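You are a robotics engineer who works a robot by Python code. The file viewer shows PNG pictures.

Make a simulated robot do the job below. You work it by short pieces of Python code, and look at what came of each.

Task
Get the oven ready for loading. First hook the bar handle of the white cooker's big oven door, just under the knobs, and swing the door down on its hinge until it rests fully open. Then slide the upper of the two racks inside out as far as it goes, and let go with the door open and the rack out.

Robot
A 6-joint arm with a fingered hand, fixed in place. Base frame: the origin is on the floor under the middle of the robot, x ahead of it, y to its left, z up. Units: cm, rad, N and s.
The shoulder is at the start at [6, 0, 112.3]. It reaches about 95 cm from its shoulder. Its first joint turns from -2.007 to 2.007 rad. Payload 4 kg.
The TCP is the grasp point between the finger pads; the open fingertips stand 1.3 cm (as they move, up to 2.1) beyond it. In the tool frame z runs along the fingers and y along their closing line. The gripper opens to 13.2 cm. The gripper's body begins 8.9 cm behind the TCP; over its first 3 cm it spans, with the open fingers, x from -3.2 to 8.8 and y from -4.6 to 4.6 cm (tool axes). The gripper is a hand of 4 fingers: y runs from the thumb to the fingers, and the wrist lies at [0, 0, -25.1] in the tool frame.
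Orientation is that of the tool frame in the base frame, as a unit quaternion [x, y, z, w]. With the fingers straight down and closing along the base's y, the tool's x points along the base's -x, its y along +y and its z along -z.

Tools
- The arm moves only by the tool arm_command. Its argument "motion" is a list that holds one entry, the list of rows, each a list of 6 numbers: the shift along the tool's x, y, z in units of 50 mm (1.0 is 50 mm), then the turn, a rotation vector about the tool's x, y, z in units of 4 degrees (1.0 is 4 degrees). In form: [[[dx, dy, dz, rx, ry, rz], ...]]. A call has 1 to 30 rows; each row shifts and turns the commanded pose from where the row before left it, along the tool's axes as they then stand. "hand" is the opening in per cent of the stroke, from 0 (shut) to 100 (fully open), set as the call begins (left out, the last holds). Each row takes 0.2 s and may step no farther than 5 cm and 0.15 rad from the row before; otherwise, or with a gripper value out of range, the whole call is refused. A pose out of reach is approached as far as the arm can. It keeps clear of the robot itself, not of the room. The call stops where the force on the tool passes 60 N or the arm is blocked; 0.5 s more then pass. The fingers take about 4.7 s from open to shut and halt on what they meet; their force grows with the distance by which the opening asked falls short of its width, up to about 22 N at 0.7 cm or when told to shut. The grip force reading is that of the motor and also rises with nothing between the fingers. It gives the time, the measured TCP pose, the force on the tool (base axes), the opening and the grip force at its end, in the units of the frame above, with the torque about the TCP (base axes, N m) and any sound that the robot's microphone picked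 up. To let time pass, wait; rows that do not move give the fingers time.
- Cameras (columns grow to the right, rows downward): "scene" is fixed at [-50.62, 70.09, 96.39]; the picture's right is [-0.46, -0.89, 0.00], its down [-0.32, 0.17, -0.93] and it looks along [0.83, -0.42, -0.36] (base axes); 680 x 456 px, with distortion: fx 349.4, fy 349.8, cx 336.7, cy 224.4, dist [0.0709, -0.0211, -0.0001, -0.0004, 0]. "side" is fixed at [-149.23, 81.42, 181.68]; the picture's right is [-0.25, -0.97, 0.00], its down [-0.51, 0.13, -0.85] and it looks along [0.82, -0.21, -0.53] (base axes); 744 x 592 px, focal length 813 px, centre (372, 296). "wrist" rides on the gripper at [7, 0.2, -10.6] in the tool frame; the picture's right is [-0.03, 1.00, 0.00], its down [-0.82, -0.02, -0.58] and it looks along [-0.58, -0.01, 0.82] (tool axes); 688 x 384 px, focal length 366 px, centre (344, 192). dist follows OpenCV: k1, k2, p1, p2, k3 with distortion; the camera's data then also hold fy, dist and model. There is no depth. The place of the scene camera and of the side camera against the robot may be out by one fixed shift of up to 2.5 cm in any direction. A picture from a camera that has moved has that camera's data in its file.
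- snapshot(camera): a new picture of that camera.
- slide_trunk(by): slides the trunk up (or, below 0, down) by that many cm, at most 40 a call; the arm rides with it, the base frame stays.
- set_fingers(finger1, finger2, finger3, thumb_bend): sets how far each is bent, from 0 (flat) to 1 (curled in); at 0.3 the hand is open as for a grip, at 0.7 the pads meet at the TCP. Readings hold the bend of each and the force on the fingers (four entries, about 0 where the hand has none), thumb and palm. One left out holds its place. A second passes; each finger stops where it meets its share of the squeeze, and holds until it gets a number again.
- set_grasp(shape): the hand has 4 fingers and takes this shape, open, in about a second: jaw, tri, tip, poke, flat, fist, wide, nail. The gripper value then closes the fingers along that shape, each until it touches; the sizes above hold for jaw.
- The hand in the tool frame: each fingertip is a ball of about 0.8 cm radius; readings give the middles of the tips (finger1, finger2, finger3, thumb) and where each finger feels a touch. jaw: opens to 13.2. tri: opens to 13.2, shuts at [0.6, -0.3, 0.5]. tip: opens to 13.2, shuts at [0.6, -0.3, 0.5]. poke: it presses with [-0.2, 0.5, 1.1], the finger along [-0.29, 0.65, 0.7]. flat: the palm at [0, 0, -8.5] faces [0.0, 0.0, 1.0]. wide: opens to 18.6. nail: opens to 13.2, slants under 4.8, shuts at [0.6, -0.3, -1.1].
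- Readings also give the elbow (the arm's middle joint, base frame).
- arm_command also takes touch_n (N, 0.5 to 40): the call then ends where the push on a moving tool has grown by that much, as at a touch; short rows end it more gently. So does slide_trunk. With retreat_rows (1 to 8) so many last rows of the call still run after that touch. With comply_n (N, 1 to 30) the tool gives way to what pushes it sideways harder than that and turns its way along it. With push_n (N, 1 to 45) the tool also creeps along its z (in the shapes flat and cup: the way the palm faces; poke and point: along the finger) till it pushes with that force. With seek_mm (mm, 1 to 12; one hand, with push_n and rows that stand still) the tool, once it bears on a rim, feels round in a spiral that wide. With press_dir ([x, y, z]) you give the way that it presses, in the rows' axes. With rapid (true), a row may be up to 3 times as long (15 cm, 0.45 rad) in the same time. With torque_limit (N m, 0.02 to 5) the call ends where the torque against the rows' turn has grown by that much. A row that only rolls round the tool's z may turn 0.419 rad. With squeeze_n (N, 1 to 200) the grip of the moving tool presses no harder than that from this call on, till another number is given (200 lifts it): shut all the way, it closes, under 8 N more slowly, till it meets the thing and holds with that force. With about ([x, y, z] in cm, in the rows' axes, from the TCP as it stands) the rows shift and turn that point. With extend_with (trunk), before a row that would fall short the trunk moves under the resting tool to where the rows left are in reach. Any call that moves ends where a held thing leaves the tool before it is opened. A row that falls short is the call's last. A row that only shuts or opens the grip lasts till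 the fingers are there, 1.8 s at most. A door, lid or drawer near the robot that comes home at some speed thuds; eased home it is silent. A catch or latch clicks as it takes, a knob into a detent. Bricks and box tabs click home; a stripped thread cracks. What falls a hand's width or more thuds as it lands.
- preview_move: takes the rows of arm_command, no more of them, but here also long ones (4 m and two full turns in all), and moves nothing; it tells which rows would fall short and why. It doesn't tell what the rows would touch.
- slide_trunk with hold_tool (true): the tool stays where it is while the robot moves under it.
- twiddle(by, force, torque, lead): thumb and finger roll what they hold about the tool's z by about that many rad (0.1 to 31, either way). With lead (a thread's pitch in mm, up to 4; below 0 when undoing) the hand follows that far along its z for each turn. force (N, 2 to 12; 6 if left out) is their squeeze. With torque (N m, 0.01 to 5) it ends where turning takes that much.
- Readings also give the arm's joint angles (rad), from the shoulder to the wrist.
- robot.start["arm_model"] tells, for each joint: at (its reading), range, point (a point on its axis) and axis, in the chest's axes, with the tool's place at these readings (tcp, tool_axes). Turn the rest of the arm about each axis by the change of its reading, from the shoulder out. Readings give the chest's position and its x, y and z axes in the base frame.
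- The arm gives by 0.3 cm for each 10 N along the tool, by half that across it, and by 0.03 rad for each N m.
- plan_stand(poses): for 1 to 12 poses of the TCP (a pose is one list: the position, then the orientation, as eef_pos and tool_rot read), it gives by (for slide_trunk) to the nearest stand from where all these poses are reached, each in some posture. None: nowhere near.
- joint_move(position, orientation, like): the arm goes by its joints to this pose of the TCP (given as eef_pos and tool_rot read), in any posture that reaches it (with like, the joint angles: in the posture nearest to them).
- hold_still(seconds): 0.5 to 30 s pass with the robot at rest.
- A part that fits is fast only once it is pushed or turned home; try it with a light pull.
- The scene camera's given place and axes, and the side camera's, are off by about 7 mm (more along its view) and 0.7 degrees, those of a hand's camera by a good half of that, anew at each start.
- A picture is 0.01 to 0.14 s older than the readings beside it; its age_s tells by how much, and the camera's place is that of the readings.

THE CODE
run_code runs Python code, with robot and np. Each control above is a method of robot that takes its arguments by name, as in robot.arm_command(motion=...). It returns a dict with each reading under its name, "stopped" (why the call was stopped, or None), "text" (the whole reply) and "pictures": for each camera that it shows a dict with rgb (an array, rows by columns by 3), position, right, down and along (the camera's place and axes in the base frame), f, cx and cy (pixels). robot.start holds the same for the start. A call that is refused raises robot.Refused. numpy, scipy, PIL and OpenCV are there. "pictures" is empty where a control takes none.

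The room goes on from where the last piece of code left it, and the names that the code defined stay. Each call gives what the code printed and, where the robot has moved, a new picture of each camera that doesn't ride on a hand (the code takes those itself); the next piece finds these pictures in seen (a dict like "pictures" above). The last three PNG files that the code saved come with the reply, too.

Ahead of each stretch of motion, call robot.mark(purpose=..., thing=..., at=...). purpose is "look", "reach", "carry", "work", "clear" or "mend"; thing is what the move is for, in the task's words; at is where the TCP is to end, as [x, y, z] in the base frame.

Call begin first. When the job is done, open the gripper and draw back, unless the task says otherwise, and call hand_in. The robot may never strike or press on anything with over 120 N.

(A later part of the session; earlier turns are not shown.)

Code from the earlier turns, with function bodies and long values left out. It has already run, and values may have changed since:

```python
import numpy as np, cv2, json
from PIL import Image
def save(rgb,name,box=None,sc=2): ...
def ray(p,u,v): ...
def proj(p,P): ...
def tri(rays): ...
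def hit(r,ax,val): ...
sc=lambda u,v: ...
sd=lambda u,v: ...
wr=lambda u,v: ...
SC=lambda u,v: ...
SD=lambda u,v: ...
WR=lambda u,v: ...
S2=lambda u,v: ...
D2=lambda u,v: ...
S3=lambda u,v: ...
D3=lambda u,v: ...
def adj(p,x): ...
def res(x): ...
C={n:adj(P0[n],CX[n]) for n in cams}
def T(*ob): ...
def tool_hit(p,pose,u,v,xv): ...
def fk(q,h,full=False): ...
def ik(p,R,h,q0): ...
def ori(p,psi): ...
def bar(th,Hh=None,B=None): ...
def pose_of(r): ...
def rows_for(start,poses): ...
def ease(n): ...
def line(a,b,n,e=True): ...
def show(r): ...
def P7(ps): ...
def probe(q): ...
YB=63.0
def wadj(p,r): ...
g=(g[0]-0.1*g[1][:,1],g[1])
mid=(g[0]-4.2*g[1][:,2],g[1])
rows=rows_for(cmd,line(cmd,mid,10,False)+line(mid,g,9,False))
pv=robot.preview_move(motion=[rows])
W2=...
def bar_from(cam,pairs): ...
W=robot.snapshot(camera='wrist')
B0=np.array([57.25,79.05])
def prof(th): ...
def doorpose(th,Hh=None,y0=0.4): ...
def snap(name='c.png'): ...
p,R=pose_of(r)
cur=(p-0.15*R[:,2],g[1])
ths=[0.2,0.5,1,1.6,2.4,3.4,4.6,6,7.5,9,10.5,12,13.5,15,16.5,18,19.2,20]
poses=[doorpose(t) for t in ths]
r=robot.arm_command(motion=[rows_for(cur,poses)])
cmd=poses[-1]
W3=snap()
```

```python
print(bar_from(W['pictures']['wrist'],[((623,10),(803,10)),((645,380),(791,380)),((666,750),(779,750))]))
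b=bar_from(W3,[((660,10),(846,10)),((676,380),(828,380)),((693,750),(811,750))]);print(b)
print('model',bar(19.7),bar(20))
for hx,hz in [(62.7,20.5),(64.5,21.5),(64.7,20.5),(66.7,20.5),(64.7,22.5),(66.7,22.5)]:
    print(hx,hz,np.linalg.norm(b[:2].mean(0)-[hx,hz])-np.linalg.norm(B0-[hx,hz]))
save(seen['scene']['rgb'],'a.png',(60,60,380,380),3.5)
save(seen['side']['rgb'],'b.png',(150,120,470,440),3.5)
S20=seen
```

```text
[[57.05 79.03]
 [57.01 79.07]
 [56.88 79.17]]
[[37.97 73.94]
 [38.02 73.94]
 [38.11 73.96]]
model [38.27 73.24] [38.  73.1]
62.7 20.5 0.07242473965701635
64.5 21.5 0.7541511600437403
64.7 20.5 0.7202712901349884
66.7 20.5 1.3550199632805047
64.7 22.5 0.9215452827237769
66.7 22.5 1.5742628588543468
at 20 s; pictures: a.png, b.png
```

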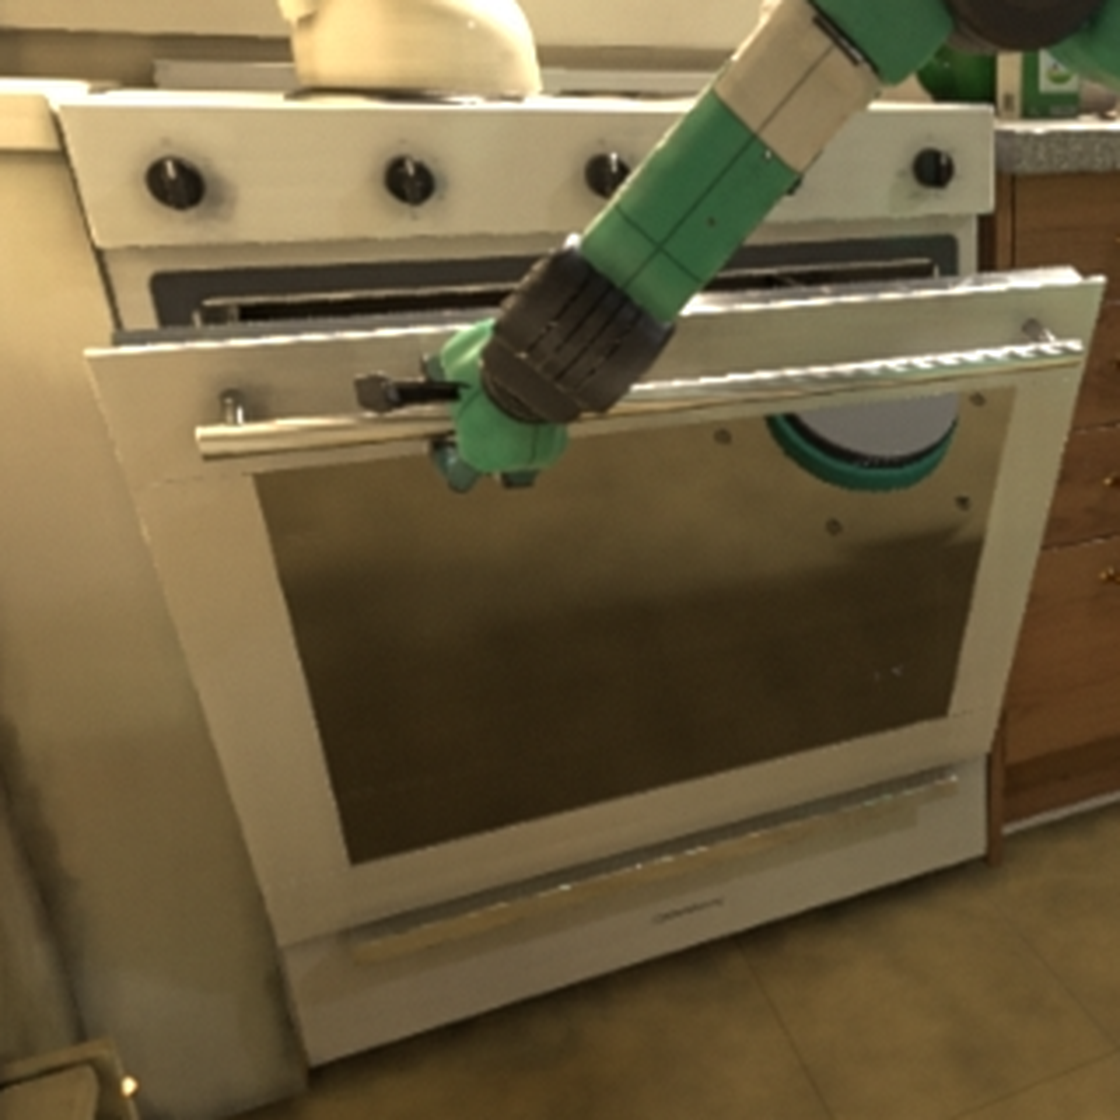

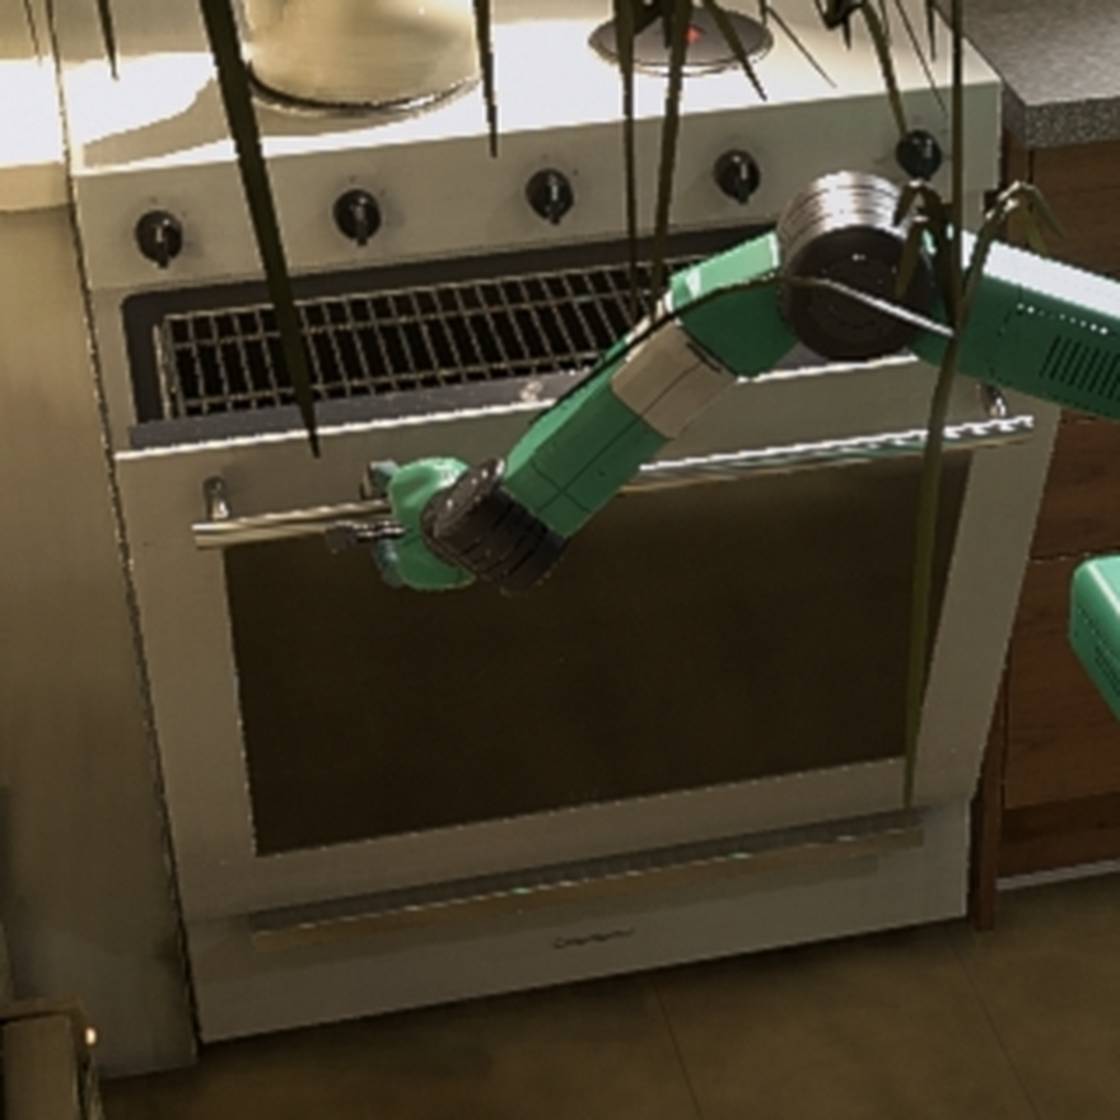

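```python
H=np.array([62.6,20.5])
def doorpose(th,p=None):
    if p is None: p=np.interp(th,[20,45,62,71],[27,21,21,18])
    psi=np.interp(th,[20,45,62,71],[11.7,23,33,37])
    z0=np.interp(th,[20,45,71],[-2.85,-3.4,-4.0]);yb=np.interp(th,[20,62,71],[63,66,67.5])
    R=ori(p,psi);b=bar(th)
    return np.array([b[0],yb,b[1]])-z0*R[:,2]-0.8*R[:,1],R
q=np.array(r['joint angles'])
for th,h in [(t,86.4) for t in (20,30,40,45,50,55,60,62,63)]+[(62,75),(66,75),(70,75),(71,75),(71,66)]:
    pp,RR=doorpose(th);q,e=ik(pp,RR,h,q);print(th,h,pp,q,round(e,2),'edge',bar(th,B=[66.7,82.8]))
cur=(pose_of(r)[0],cmd[1])
ths=19.6+(61-19.6)*np.cumsum(np.minimum(1,np.minimum(np.arange(1,29)/3,np.arange(28,0,-1)/3)))/26
poses=[doorpose(t) for t in ths];rows=rows_for(cur,poses)
pv=robot.preview_move(motion=[rows]);print(ths,pv['text'])
if 'every row' in pv['text']:
    robot.mark(purpose='work',thing='oven door, by its bar handle',at=[float(v) for v in poses[-1][0]])
    r=robot.arm_command(motion=[rows]);show(r);cmd=poses[-1];print(cmd[0])
    W4=snap();r4=r
```

```text
20 86.4 [39.67 63.58 71.71] [-1.37  1.07  0.    1.3  -1.52  0.96  2.35] 0.0 edge [45.14 80.45]
30 86.4 [31.04 64.57 66.58] [-1.52  1.15  0.    1.37 -1.61  1.03  2.58] 0.0 edge [35.  76.5]
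40 86.4 [23.41 65.59 60.01] [-1.65  1.31  0.    1.31 -1.65  1.1   2.72] 0.0 edge [25.7  70.86]
45 86.4 [20.05 66.11 56.25] [-1.7   1.41  0.    1.23 -1.66  1.14  2.76] 0.0 edge [21.45 67.45]
50 86.4 [16.97 66.68 52.16] [-1.75  1.51  0.    1.14 -1.68  1.14  2.79] 0.0 edge [17.51 63.69]
55 86.4 [14.25 67.25 47.81] [-1.79  1.64  0.    1.   -1.69  1.14  2.79] 0.0 edge [13.92 59.59]
60 86.4 [11.9  67.83 43.25] [-1.82  1.79  0.    0.8  -1.69  1.13  2.76] 0.0 edge [10.7 55.2]
62 86.4 [11.07 68.07 41.38] [-1.83  1.86  0.    0.68 -1.68  1.13  2.72] 0.0 edge [ 9.52 53.37]
63 86.4 [10.7  68.27 40.44] [-1.84  1.92  0.    0.57 -1.66  1.13  2.67] 0.0 edge [ 8.95 52.44]
62 75 [11.07 68.07 41.38] [-1.83  1.51  0.    1.16 -1.73  1.14  2.85] 0.0 edge [ 9.52 53.37]
66 75 [ 9.67 68.88 37.6 ] [-1.85  1.64  0.    0.99 -1.74  1.15  2.81] 0.0 edge [ 7.35 49.59]
70 75 [ 8.53 69.7  33.73] [-1.87  1.79  0.    0.75 -1.73  1.15  2.72] 0.0 edge [ 5.46 45.66]
71 75 [ 8.29 69.91 32.76] [-1.87  1.84  0.    0.67 -1.72  1.15  2.69] 0.0 edge [ 5.03 44.66]
71 66 [ 8.29 69.91 32.76] [-1.87  1.55  0.    1.07 -1.77  1.17  2.8 ] 0.0 edge [ 5.03 44.66]
[20.13 21.19 22.78 24.38 25.97 27.56 29.15 30.75 32.34 33.93 35.52 37.12
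 38.71 40.3  41.89 43.48 45.08 46.67 48.26 49.85 51.45 53.04 54.63 56.22
 57.82 59.41 60.47 61.  ] every row is in reach
fingertips at the last pose, as now bent (base frame): [[11.0, 69.7, 43.2], [12.6, 66.7, 42.2], [12.3, 66.7, 41.3], [10.6, 69.6, 42.4]]
{'stopped': None, 't': 26.3, 'eef_pos': [11.48, 67.69, 41.78], 'tool_rot': [0.447, 0.671, 0.546, 0.228], 'ft_force': [6.4, -5.1, -1.1], 'wrist_torque': [-0.07, -0.14, 0.04], 'gripper_width': 0.31, 'grasp_force': 21.8, 'shape': 'jaw', 'bend': [0.73, 0.72, 0.72, 0.69], 'finger forces': [0.0, 0.0, 0.0, 0.0, 0.7, 0.0], 'fingertips': [[1.79, 0.32, 0.3], [-1.81, 0.44, 0.33], [-1.89, -0.52, 0.26], [1.84, -0.68, 0.38]], 'touch': [None, None, None, [1.9, -1.14, -1.49]], 'joint angles': [-1.831, 1.848, 0.0, 0.705, -1.669, 1.136, 2.716], 'elbow': [-3.27, 35.15, 72.47], "joints allow a turn about the tool's z of": [0.175, -5.76], 'trunk travel left (down, up)': [-57.0, 42.0], 'chest position': [0.01, -0.04, 86.55]}
[11.48 67.95 42.32]
at 26 s; pictures: scene, side, c.png
```

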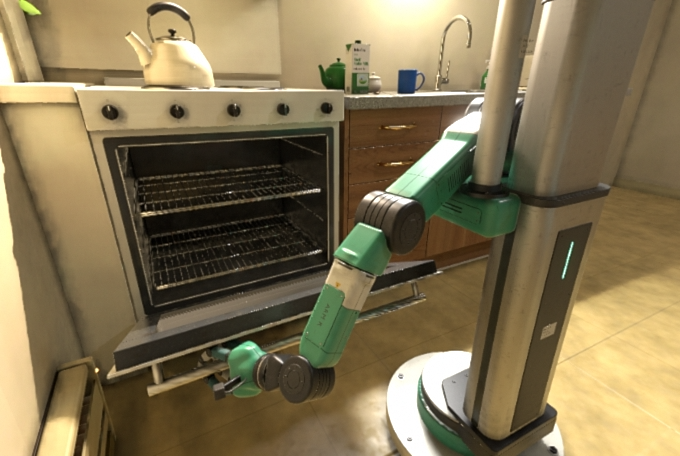

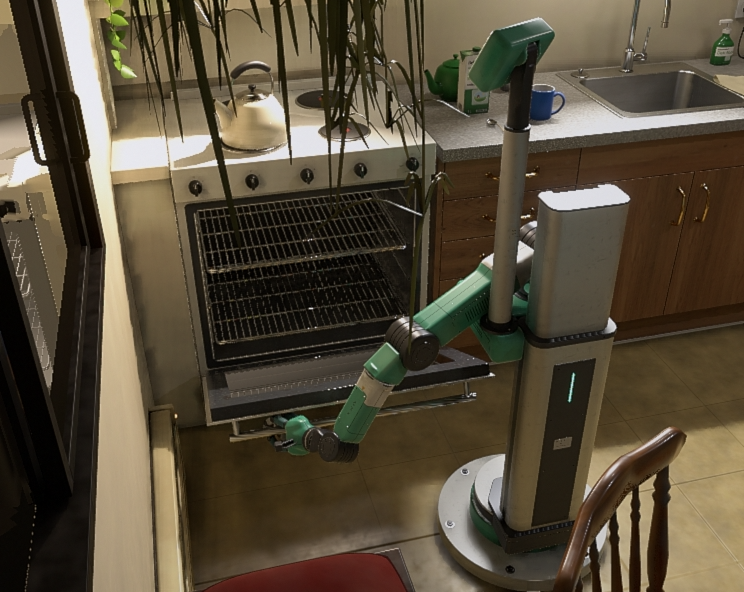

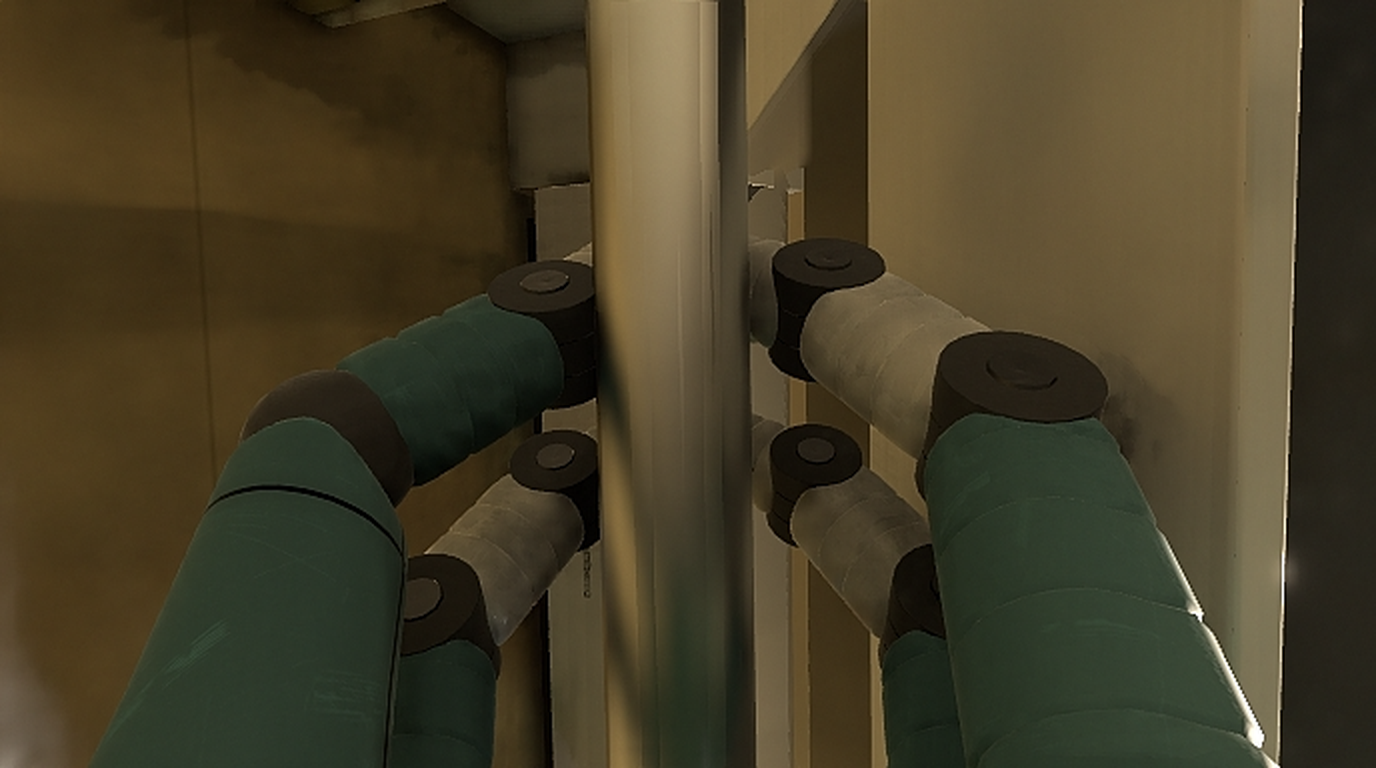

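```python
b=bar_from(W4,[((585,10),(747,10)),((598,380),(751,380)),((610,750),(755,750))]);print(b)
bb=b.mean(0);print('radius',np.linalg.norm(bb-H),np.linalg.norm(B0-H))
def theta(bb): return np.degrees(np.arctan2(*(bb-H)[::-1])-np.arctan2(*(B0-H)[::-1]))%360
print(theta(bb))
p,R=pose_of(r);d=np.array([bb[0],p[1],bb[1]])-p;print('y0',d@R[:,1],'z0',(d@R[:,2])/(1-R[1,2]**2))
S62=seen
th=theta(bb)
for n in('scene','side'):
    im=cv2.resize(np.ascontiguousarray(seen[n]['rgb']),None,fx=3,fy=3,interpolation=cv2.INTER_CUBIC)
    for B,ys in [(B0,(79,14.2)),([62.7,82.8],(84.2,8.6)),([66.7,82.8],(82.5,10))]:
        e=bar(th,B=B)
        for y in ys:
            u=(proj(C[n],[e[0],y,e[1]])+.5)*3;cv2.circle(im,(int(u[0]),int(u[1])),4,(255,0,0),-1)
    Image.fromarray(im[300:1300,250:1600] if n=='scene' else im[500:1450,500:1700]).save('a.png' if n=='scene' else 'b.png')
```

```text
[[ 8.29 42.73]
 [ 8.54 42.66]
 [ 8.76 42.59]]
radius 58.43141778291037 58.793919753661605
62.493052630240406
y0 -0.21072592477269647 z0 -3.613873839908482
at 26 s; pictures: a.png, b.png
```

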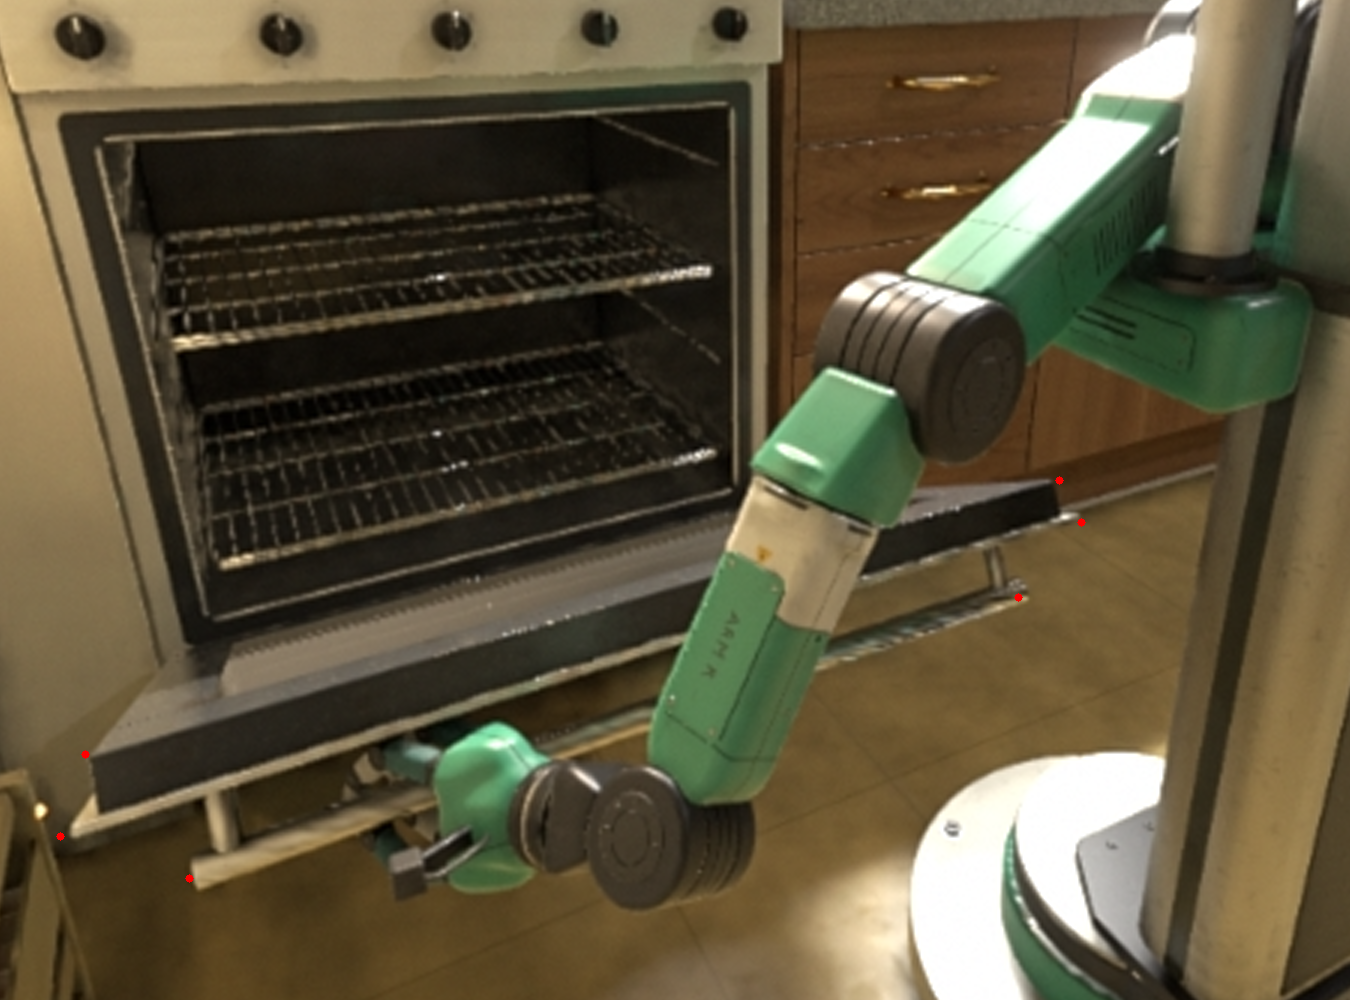

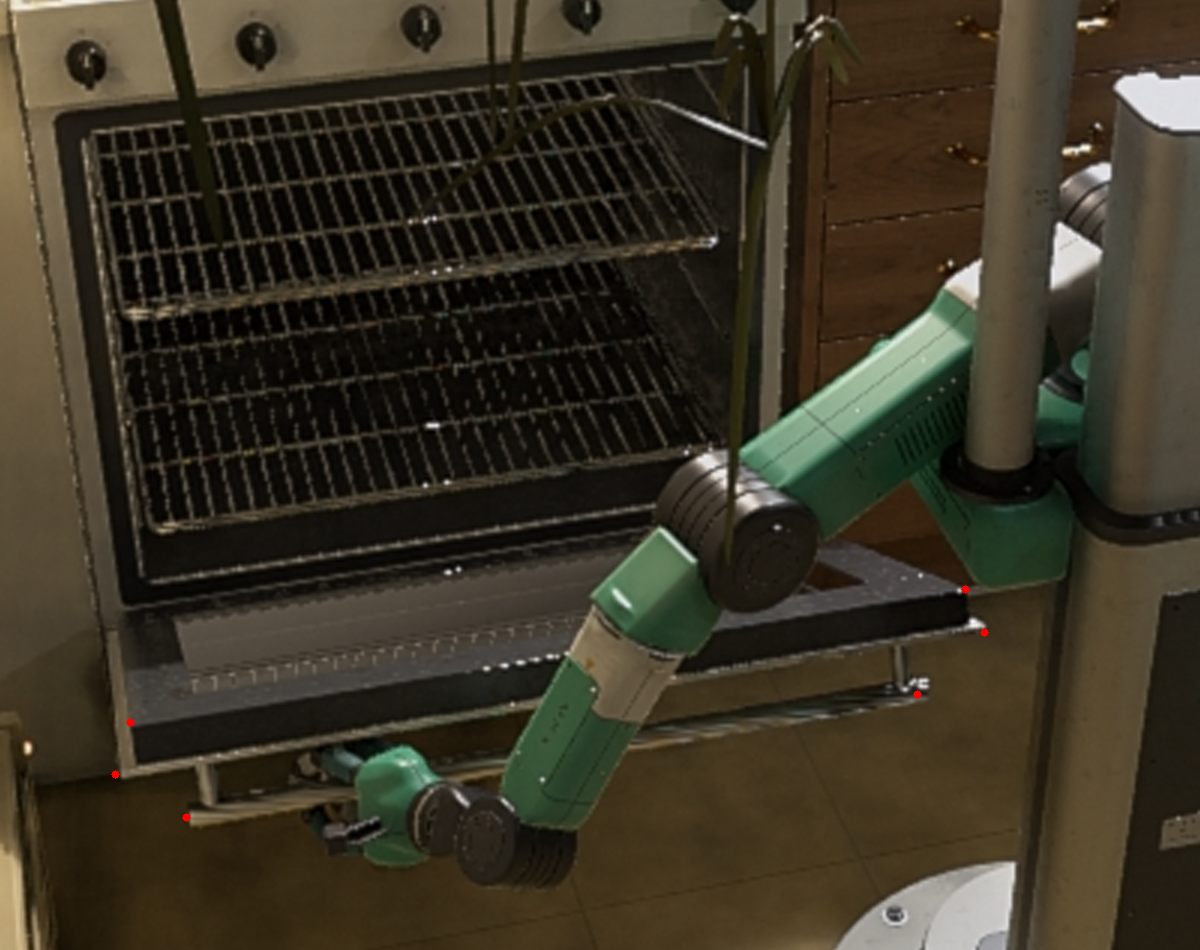

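```python
H=np.array([62.7,20.9])
def dp(th,p,psi,z0,yb,y0):
    R=ori(p,psi);b=bar(th)
    return np.array([b[0],yb,b[1]])-z0*R[:,2]-y0*R[:,1],R
a=np.array([theta(bb),21,32.4,-3.75,65.8,-0.2]);e=np.array([71,18,36,-4.2,66.8,0.])
print(dp(*a)[0],r['eef_pos'],dp(*e)[0],ik(*dp(*e),75.3,r['joint angles']))
robot.mark(purpose='work',thing='oven door, by its bar handle',at=[float(v) for v in dp(*e)[0]])
r=robot.slide_trunk(by=-11.3,hold_tool=True);show(r)
if not r['stopped'] and np.linalg.norm(r['ft_force'])<20:
    poses=[dp(*(a+(e-a)*t)) for t in ease(9)];rows=rows_for((pose_of(r)[0],cmd[1]),poses)
    pv=robot.preview_move(motion=[rows]);print(pv['text'])
    if 'every row' in pv['text']:
        r=robot.arm_command(motion=[rows]);show(r);cmd=poses[-1];print(cmd[0])
W5=snap();r5=r
```

```text
[11.53 67.81 41.72] [11.48, 67.69, 41.78] [ 9.18 69.27 33.63] (array([-1.86,  1.8 ,  0.  ,  0.76, -1.73,  1.16,  2.73]), np.float64(5.773053116911773e-14))
{'stopped': None, 't': 28.5, 'eef_pos': [11.57, 67.73, 41.71], 'tool_rot': [0.446, 0.673, 0.545, 0.226], 'ft_force': [5.5, -5.2, -2.7], 'wrist_torque': [-0.09, -0.18, 0.02], 'gripper_width': 0.3, 'grasp_force': 22.4, 'shape': 'jaw', 'bend': [0.73, 0.72, 0.72, 0.69], 'finger forces': [0.0, 0.0, 0.1, 0.0, 1.2, 0.0], 'fingertips': [[1.79, 0.11, 0.16], [-1.81, 0.44, 0.33], [-1.89, -0.52, 0.26], [1.84, -0.68, 0.38]], 'touch': [None, None, None, [1.87, -1.2, -1.52]], 'joint angles': [-1.831, 1.491, 0.0, 1.175, -1.721, 1.147, 2.838], 'elbow': [-4.07, 37.77, 74.28], 'trunk travel left (down, up)': [-45.7, 53.3], 'chest position': [0.02, -0.0, 74.93]}
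every row is in reach
fingertips at the last pose, as now bent (base frame): [[8.0, 71.0, 34.6], [10.2, 68.2, 34.1], [9.9, 68.2, 33.2], [7.9, 71.2, 33.7]]
{'stopped': None, 't': 30.7, 'eef_pos': [9.05, 69.24, 33.86], 'tool_rot': [0.416, 0.673, 0.571, 0.22], 'ft_force': [4.7, -4.3, 0.6], 'wrist_torque': [-0.07, -0.1, -0.01], 'gripper_width': 0.29, 'grasp_force': 22.5, 'shape': 'jaw', 'bend': [0.73, 0.72, 0.72, 0.69], 'finger forces': [0.0, 0.0, 0.1, 0.0, 0.3, 0.0], 'fingertips': [[1.74, 0.29, 0.21], [-1.81, 0.44, 0.33], [-1.89, -0.52, 0.26], [1.84, -0.68, 0.38]], 'touch': [None, None, None, [1.92, -1.19, -1.6]], 'joint angles': [-1.862, 1.78, 0.0, 0.78, -1.73, 1.164, 2.731], 'elbow': [-4.88, 35.76, 63.28], "joints allow a turn about the tool's z of": [0.175, -5.585], 'trunk travel left (down, up)': [-45.7, 53.3], 'chest position': [0.01, -0.02, 74.95]}
[ 9.18 69.27 33.63]
at 31 s; pictures: scene, side, c.png
```

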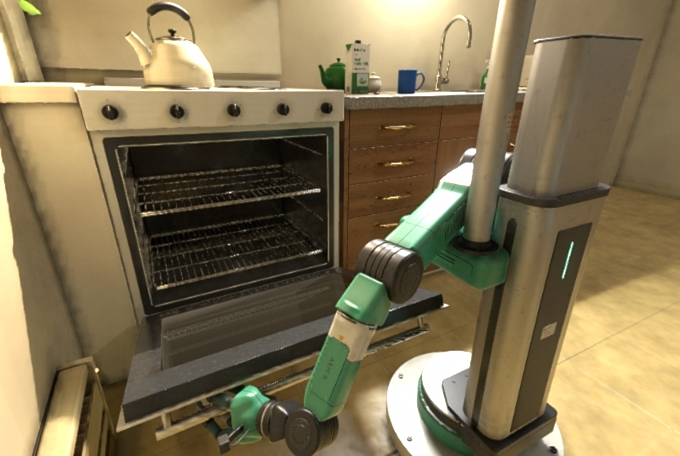

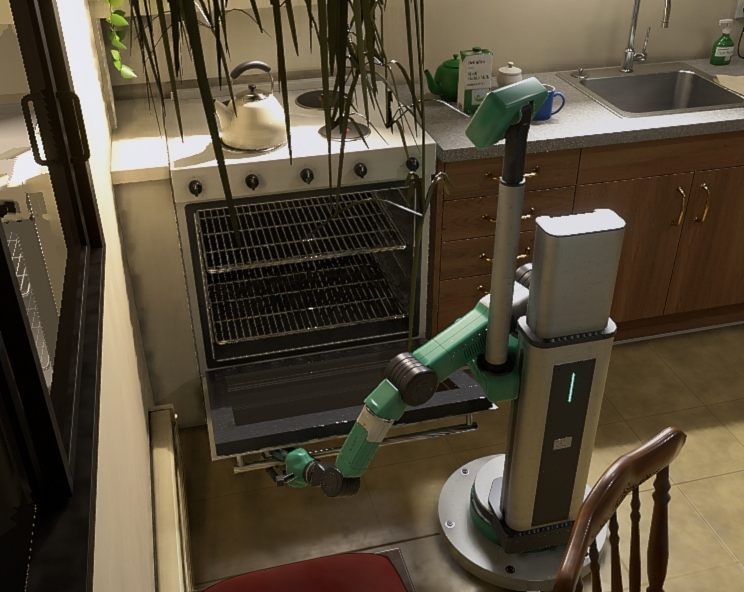

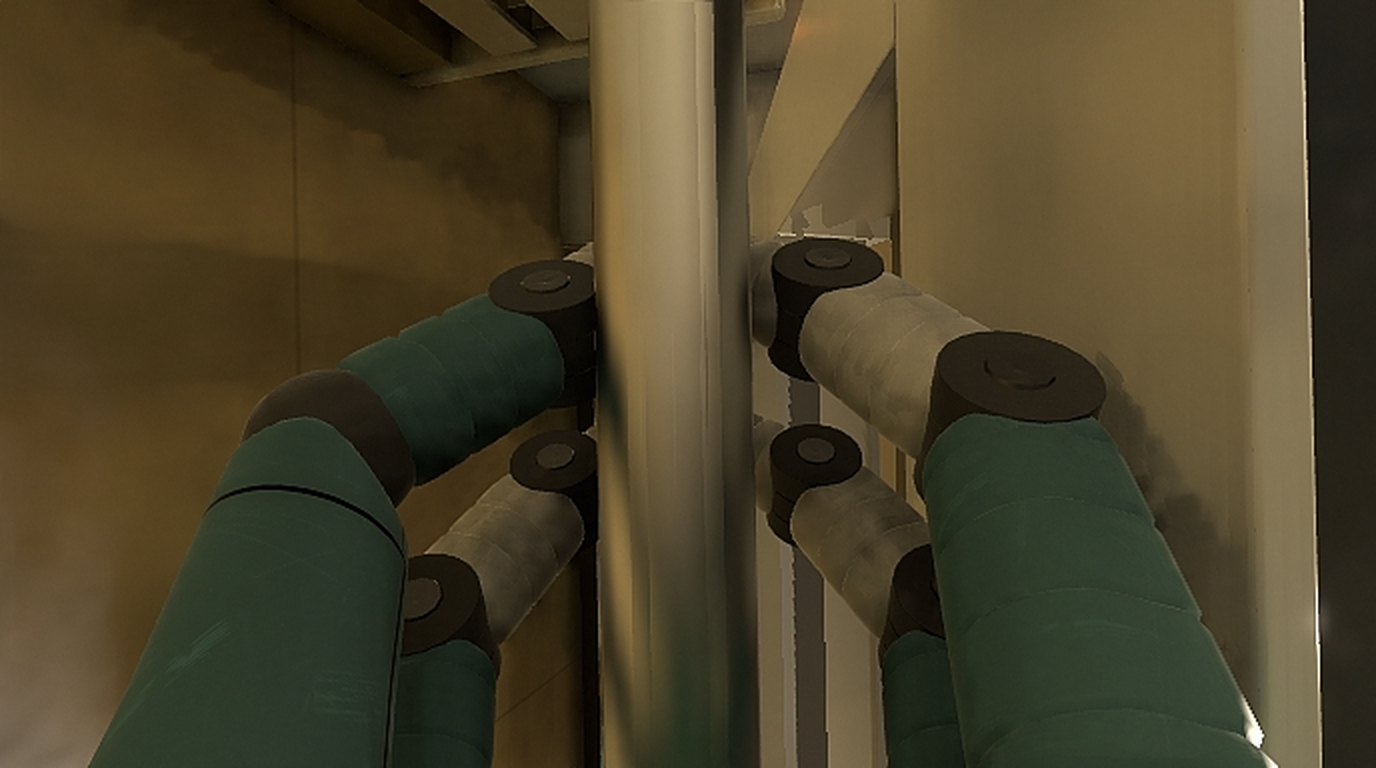

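```python
b=bar_from(W5,[((589,10),(745,10)),((597,380),(752,380)),((602,750),(758,750))]);print(b,theta(b.mean(0)),np.linalg.norm(b.mean(0)-H),np.linalg.norm(B0-H))
edge=[S2(130,930),S2(140,895),S2(150,1000),S2(200,1050),D2(992,970),D2(1005,930),D2(1010,1020)]
for z in (10,11,12,13,14,15,16):
    print(z,[round(float(np.linalg.norm(hit(ray(C[c],u,v),2,z)[:2])),1) for c,u,v in edge])
A3=lambda u,v:('scene',(u+250)/3-.5,(v+300)/3-.5);B3=lambda u,v:('side',(u+500)/3-.5,(v+500)/3-.5)
print('upper L',T(A3(176,345),B3(125,315)),'R',T(A3(711,271),B3(717,242)))
print('lower L',T(A3(219,564),B3(155,528)))
print('opening TL',T(A3(102,143),B3(88,135)),'BL',T(A3(207,618),B3(143,582)),'TR',T(A3(729,104),B3(748,62)))
save(seen['scene']['rgb'],'a.png',(120,150,340,240),7)
save(seen['side']['rgb'],'b.png',(190,185,410,290),7)
save(seen['side']['rgb'],'c.png',(200,410,400,520),7)
```

```text
[[ 5.83 34.65]
 [ 5.94 34.62]
 [ 5.92 34.61]] 71.05763841787652 58.44065434098611 58.4048371284434
10 [14.9, 17.7, 12.0, 11.2, 13.6, 16.5, 12.0]
11 [14.6, 16.9, 12.5, 12.0, 13.4, 15.8, 12.5]
12 [14.3, 16.2, 13.0, 12.9, 13.3, 15.1, 13.1]
13 [14.1, 15.6, 13.5, 13.7, 13.3, 14.5, 13.7]
14 [14.0, 15.1, 14.1, 14.6, 13.3, 13.9, 14.4]
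15 [14.0, 14.6, 14.8, 15.4, 13.5, 13.4, 15.1]
16 [14.1, 14.1, 15.4, 16.3, 13.6, 13.0, 15.8]
upper L (array([69.91, 77.48, 56.41]), [0.34, 0.34]) R (array([69.2 , 15.6 , 56.75]), [0.25, 0.25])
lower L (array([68.51, 77.54, 30.68]), [0.02, 0.02])
opening TL (array([67.46, 79.17, 77.92]), [0.02, 0.02]) BL (array([65.79, 79.56, 25.83]), [0.01, 0.01]) TR (array([67.93, 13.24, 78.  ]), [0.39, 0.39])
at 31 s; pictures: a.png, b.png, c.png
```

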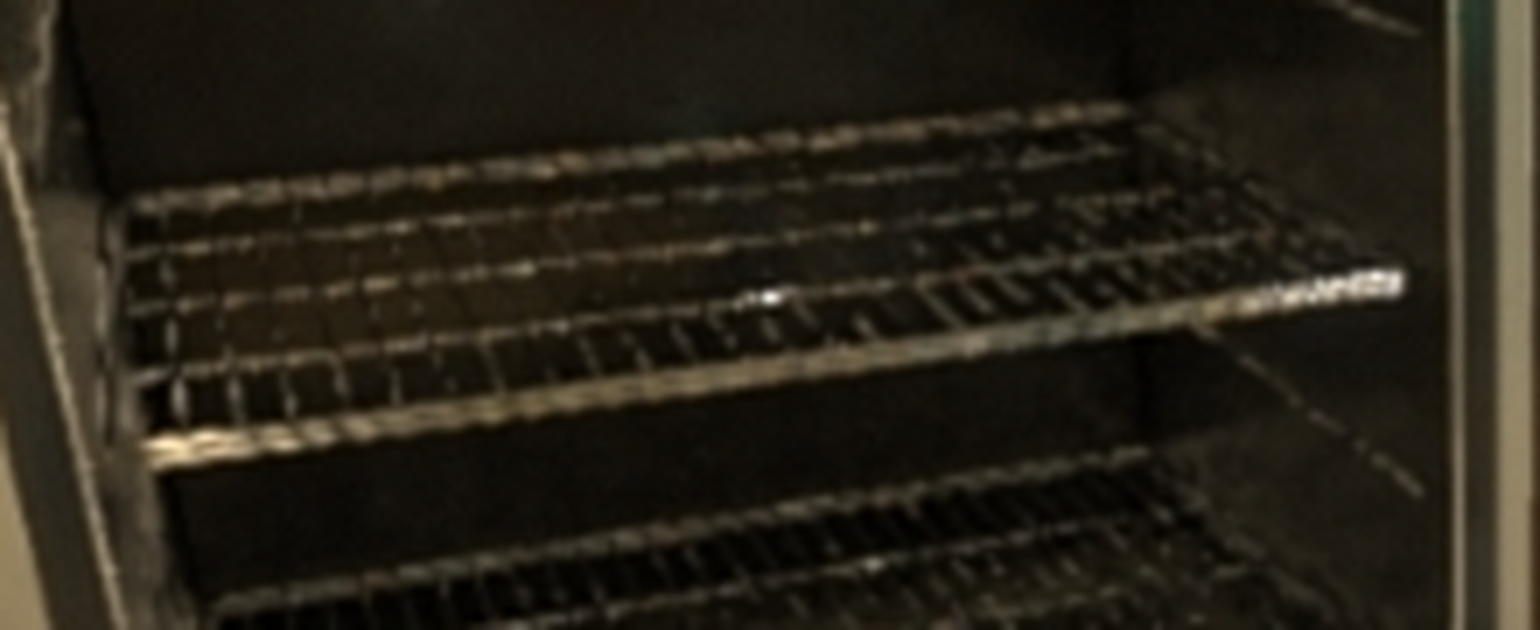

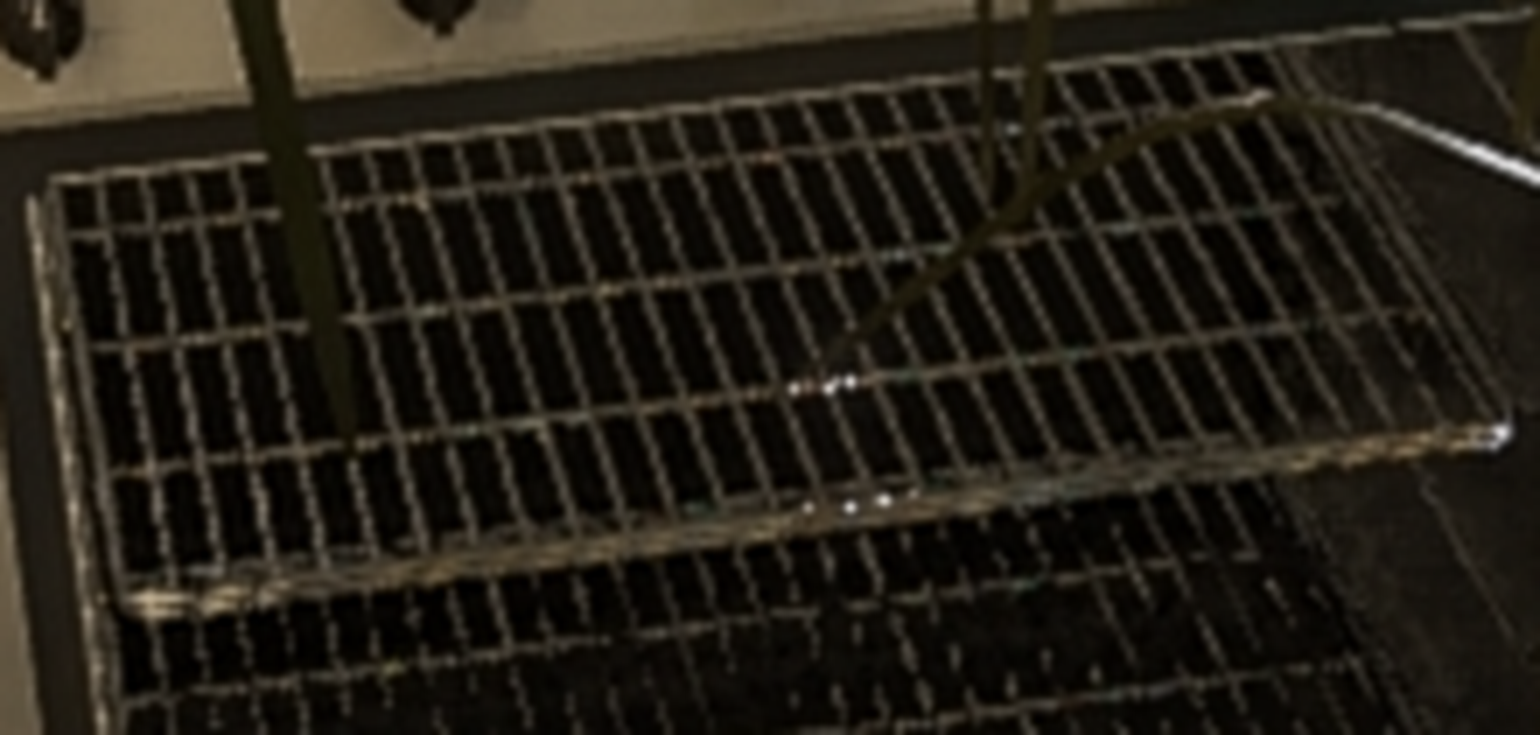

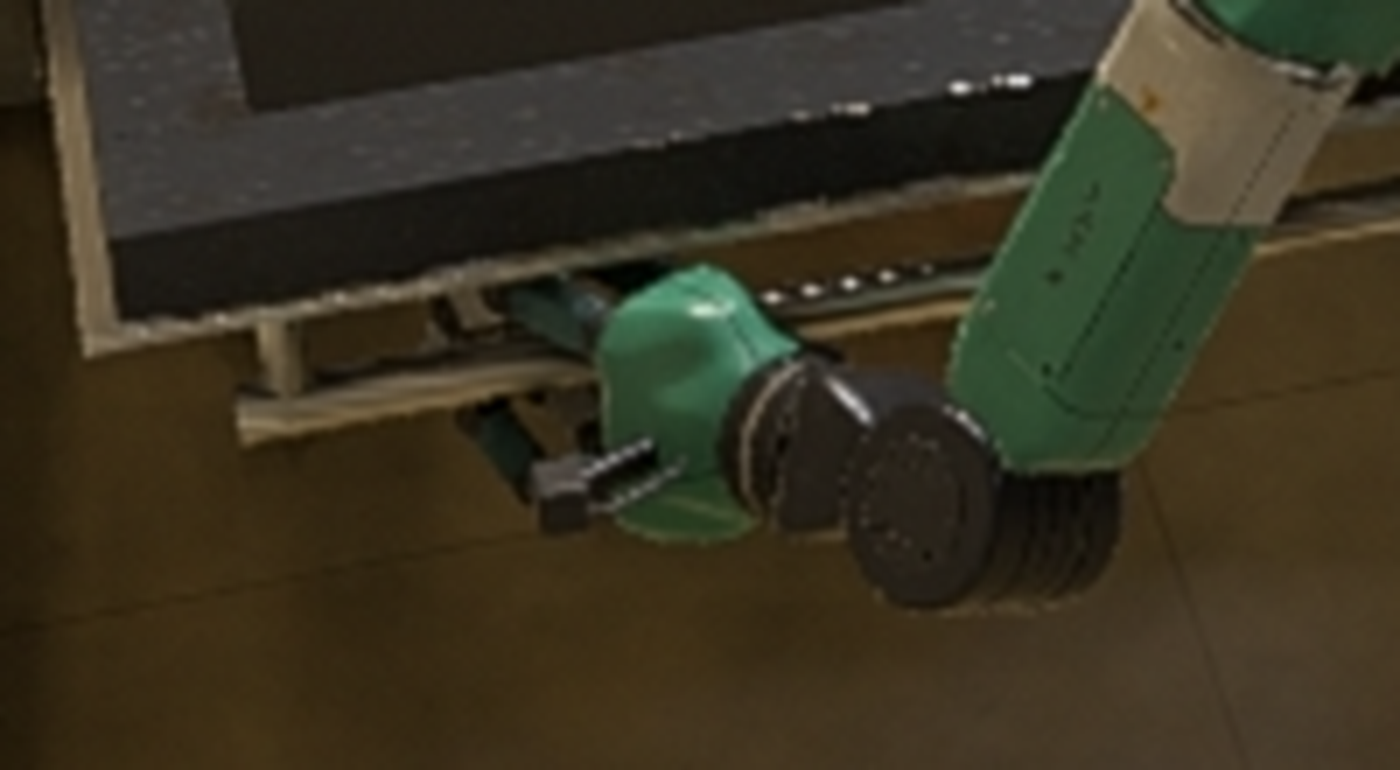

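```python
a=np.array([71.05,18,36,-3.95,66.9,-0.2]);e=np.array([75,1,34,-3.95,66.9,0.])
print(dp(*a)[0],r['eef_pos'],dp(*e)[0],ik(*dp(*e),66.,r['joint angles']))
end=dp(*e)[0].copy();end[2]=15.
robot.mark(purpose='work',thing='oven door, by its bar handle',at=[float(v) for v in end])
r=robot.slide_trunk(by=-9,hold_tool=True);show(r)
ok=False
if not r['stopped'] and np.linalg.norm(r['ft_force'])<20:
    poses=[dp(*(a+(e-a)*t)) for t in ease(8)];rows=rows_for((pose_of(r)[0],cmd[1]),poses)
    pv=robot.preview_move(motion=[rows]);print(pv['text'])
    if 'every row' in pv['text']:
        r=robot.arm_command(motion=[rows]);show(r);cmd=poses[-1];print(cmd[0])
        ok=not r['stopped'] and np.linalg.norm(r['ft_force'])<15
        snap('b.png')
if ok:
    r=robot.slide_trunk(by=float(15.3-r['eef_pos'][2]),touch_n=14);show(r)
W6=snap();r6=r
```

```text
[ 9.03 69.22 33.83] [9.05, 69.24, 33.86] [ 8.4  69.11 30.63] (array([-1.89,  1.83,  0.  ,  0.65, -1.78,  1.4 ,  2.51]), np.float64(4.6763576515271985e-14))
{'stopped': None, 't': 32.7, 'eef_pos': [9.01, 69.33, 33.78], 'tool_rot': [0.415, 0.673, 0.571, 0.221], 'ft_force': [3.9, -3.7, -1.2], 'wrist_torque': [-0.08, -0.14, -0.01], 'gripper_width': 0.29, 'grasp_force': 22.3, 'shape': 'jaw', 'bend': [0.73, 0.72, 0.72, 0.69], 'finger forces': [0.1, 0.0, 0.0, 0.1, 0.8, 0.1], 'fingertips': [[1.74, 0.29, 0.21], [-1.81, 0.44, 0.33], [-1.89, -0.52, 0.26], [1.84, -0.68, 0.38]], 'touch': [None, None, None, [1.9, -1.14, -1.51]], 'joint angles': [-1.862, 1.508, 0.0, 1.124, -1.761, 1.176, 2.81], 'elbow': [-5.23, 37.4, 64.14], 'trunk travel left (down, up)': [-36.7, 62.3], 'chest position': [0.09, 0.01, 65.76]}
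every row is in reach
fingertips at the last pose, as now bent (base frame): [[7.4, 70.9, 31.3], [9.5, 68.0, 31.3], [9.5, 68.0, 30.4], [7.5, 71.0, 30.3]]
{'stopped': None, 't': 34.7, 'eef_pos': [8.46, 69.33, 30.86], 'tool_rot': [0.337, 0.626, 0.621, 0.329], 'ft_force': [2.6, 1.8, -0.7], 'wrist_torque': [-0.03, -0.14, -0.05], 'gripper_width': 0.26, 'grasp_force': 21.5, 'shape': 'jaw', 'bend': [0.73, 0.72, 0.72, 0.69], 'finger forces': [0.0, 0.1, 0.0, 0.1, 0.7, 0.1], 'fingertips': [[1.74, 0.29, 0.21], [-1.81, 0.44, 0.33], [-1.89, -0.52, 0.26], [1.84, -0.68, 0.38]], 'touch': [None, None, None, [1.99, -1.2, -1.65]], 'joint angles': [-1.895, 1.822, 0.0, 0.654, -1.775, 1.398, 2.501], 'elbow': [-5.42, 34.85, 52.41], "joints allow a turn about the tool's z of": [0.349, -5.411], 'trunk travel left (down, up)': [-36.7, 62.3], 'chest position': [0.09, -0.0, 65.78]}
[ 8.4  69.11 30.63]
{'stopped': 'the held thing left the tool; the commanded pose is now the measured one', 't': 37.4, 'eef_pos': [8.25, 69.22, 29.36], 'tool_rot': [0.336, 0.626, 0.622, 0.328], 'ft_force': [-0.7, 2.3, -7.3], 'wrist_torque': [0.0, -0.2, -0.05], 'gripper_width': 0.26, 'grasp_force': 22.5, 'shape': 'jaw', 'bend': [0.73, 0.72, 0.72, 0.69], 'finger forces': [0.0, 1.8, 0.0, 0.0, 3.8, 0.1], 'fingertips': [[1.74, 0.29, 0.21], [-1.81, 0.44, 0.33], [-1.89, -0.52, 0.26], [1.88, -0.65, 0.38]], 'touch': [None, [-1.99, 4.63, -3.7], None, [2.03, -1.22, -1.73]], 'joint angles': [-1.895, 1.824, 0.0, 0.656, -1.778, 1.398, 2.503], 'elbow': [-5.68, 34.86, 51.1], 'trunk travel left (down, up)': [-35.3, 63.7], 'chest position': [-0.03, 0.1, 64.38]}
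at 37 s; pictures: scene, side, b.png, c.png
```

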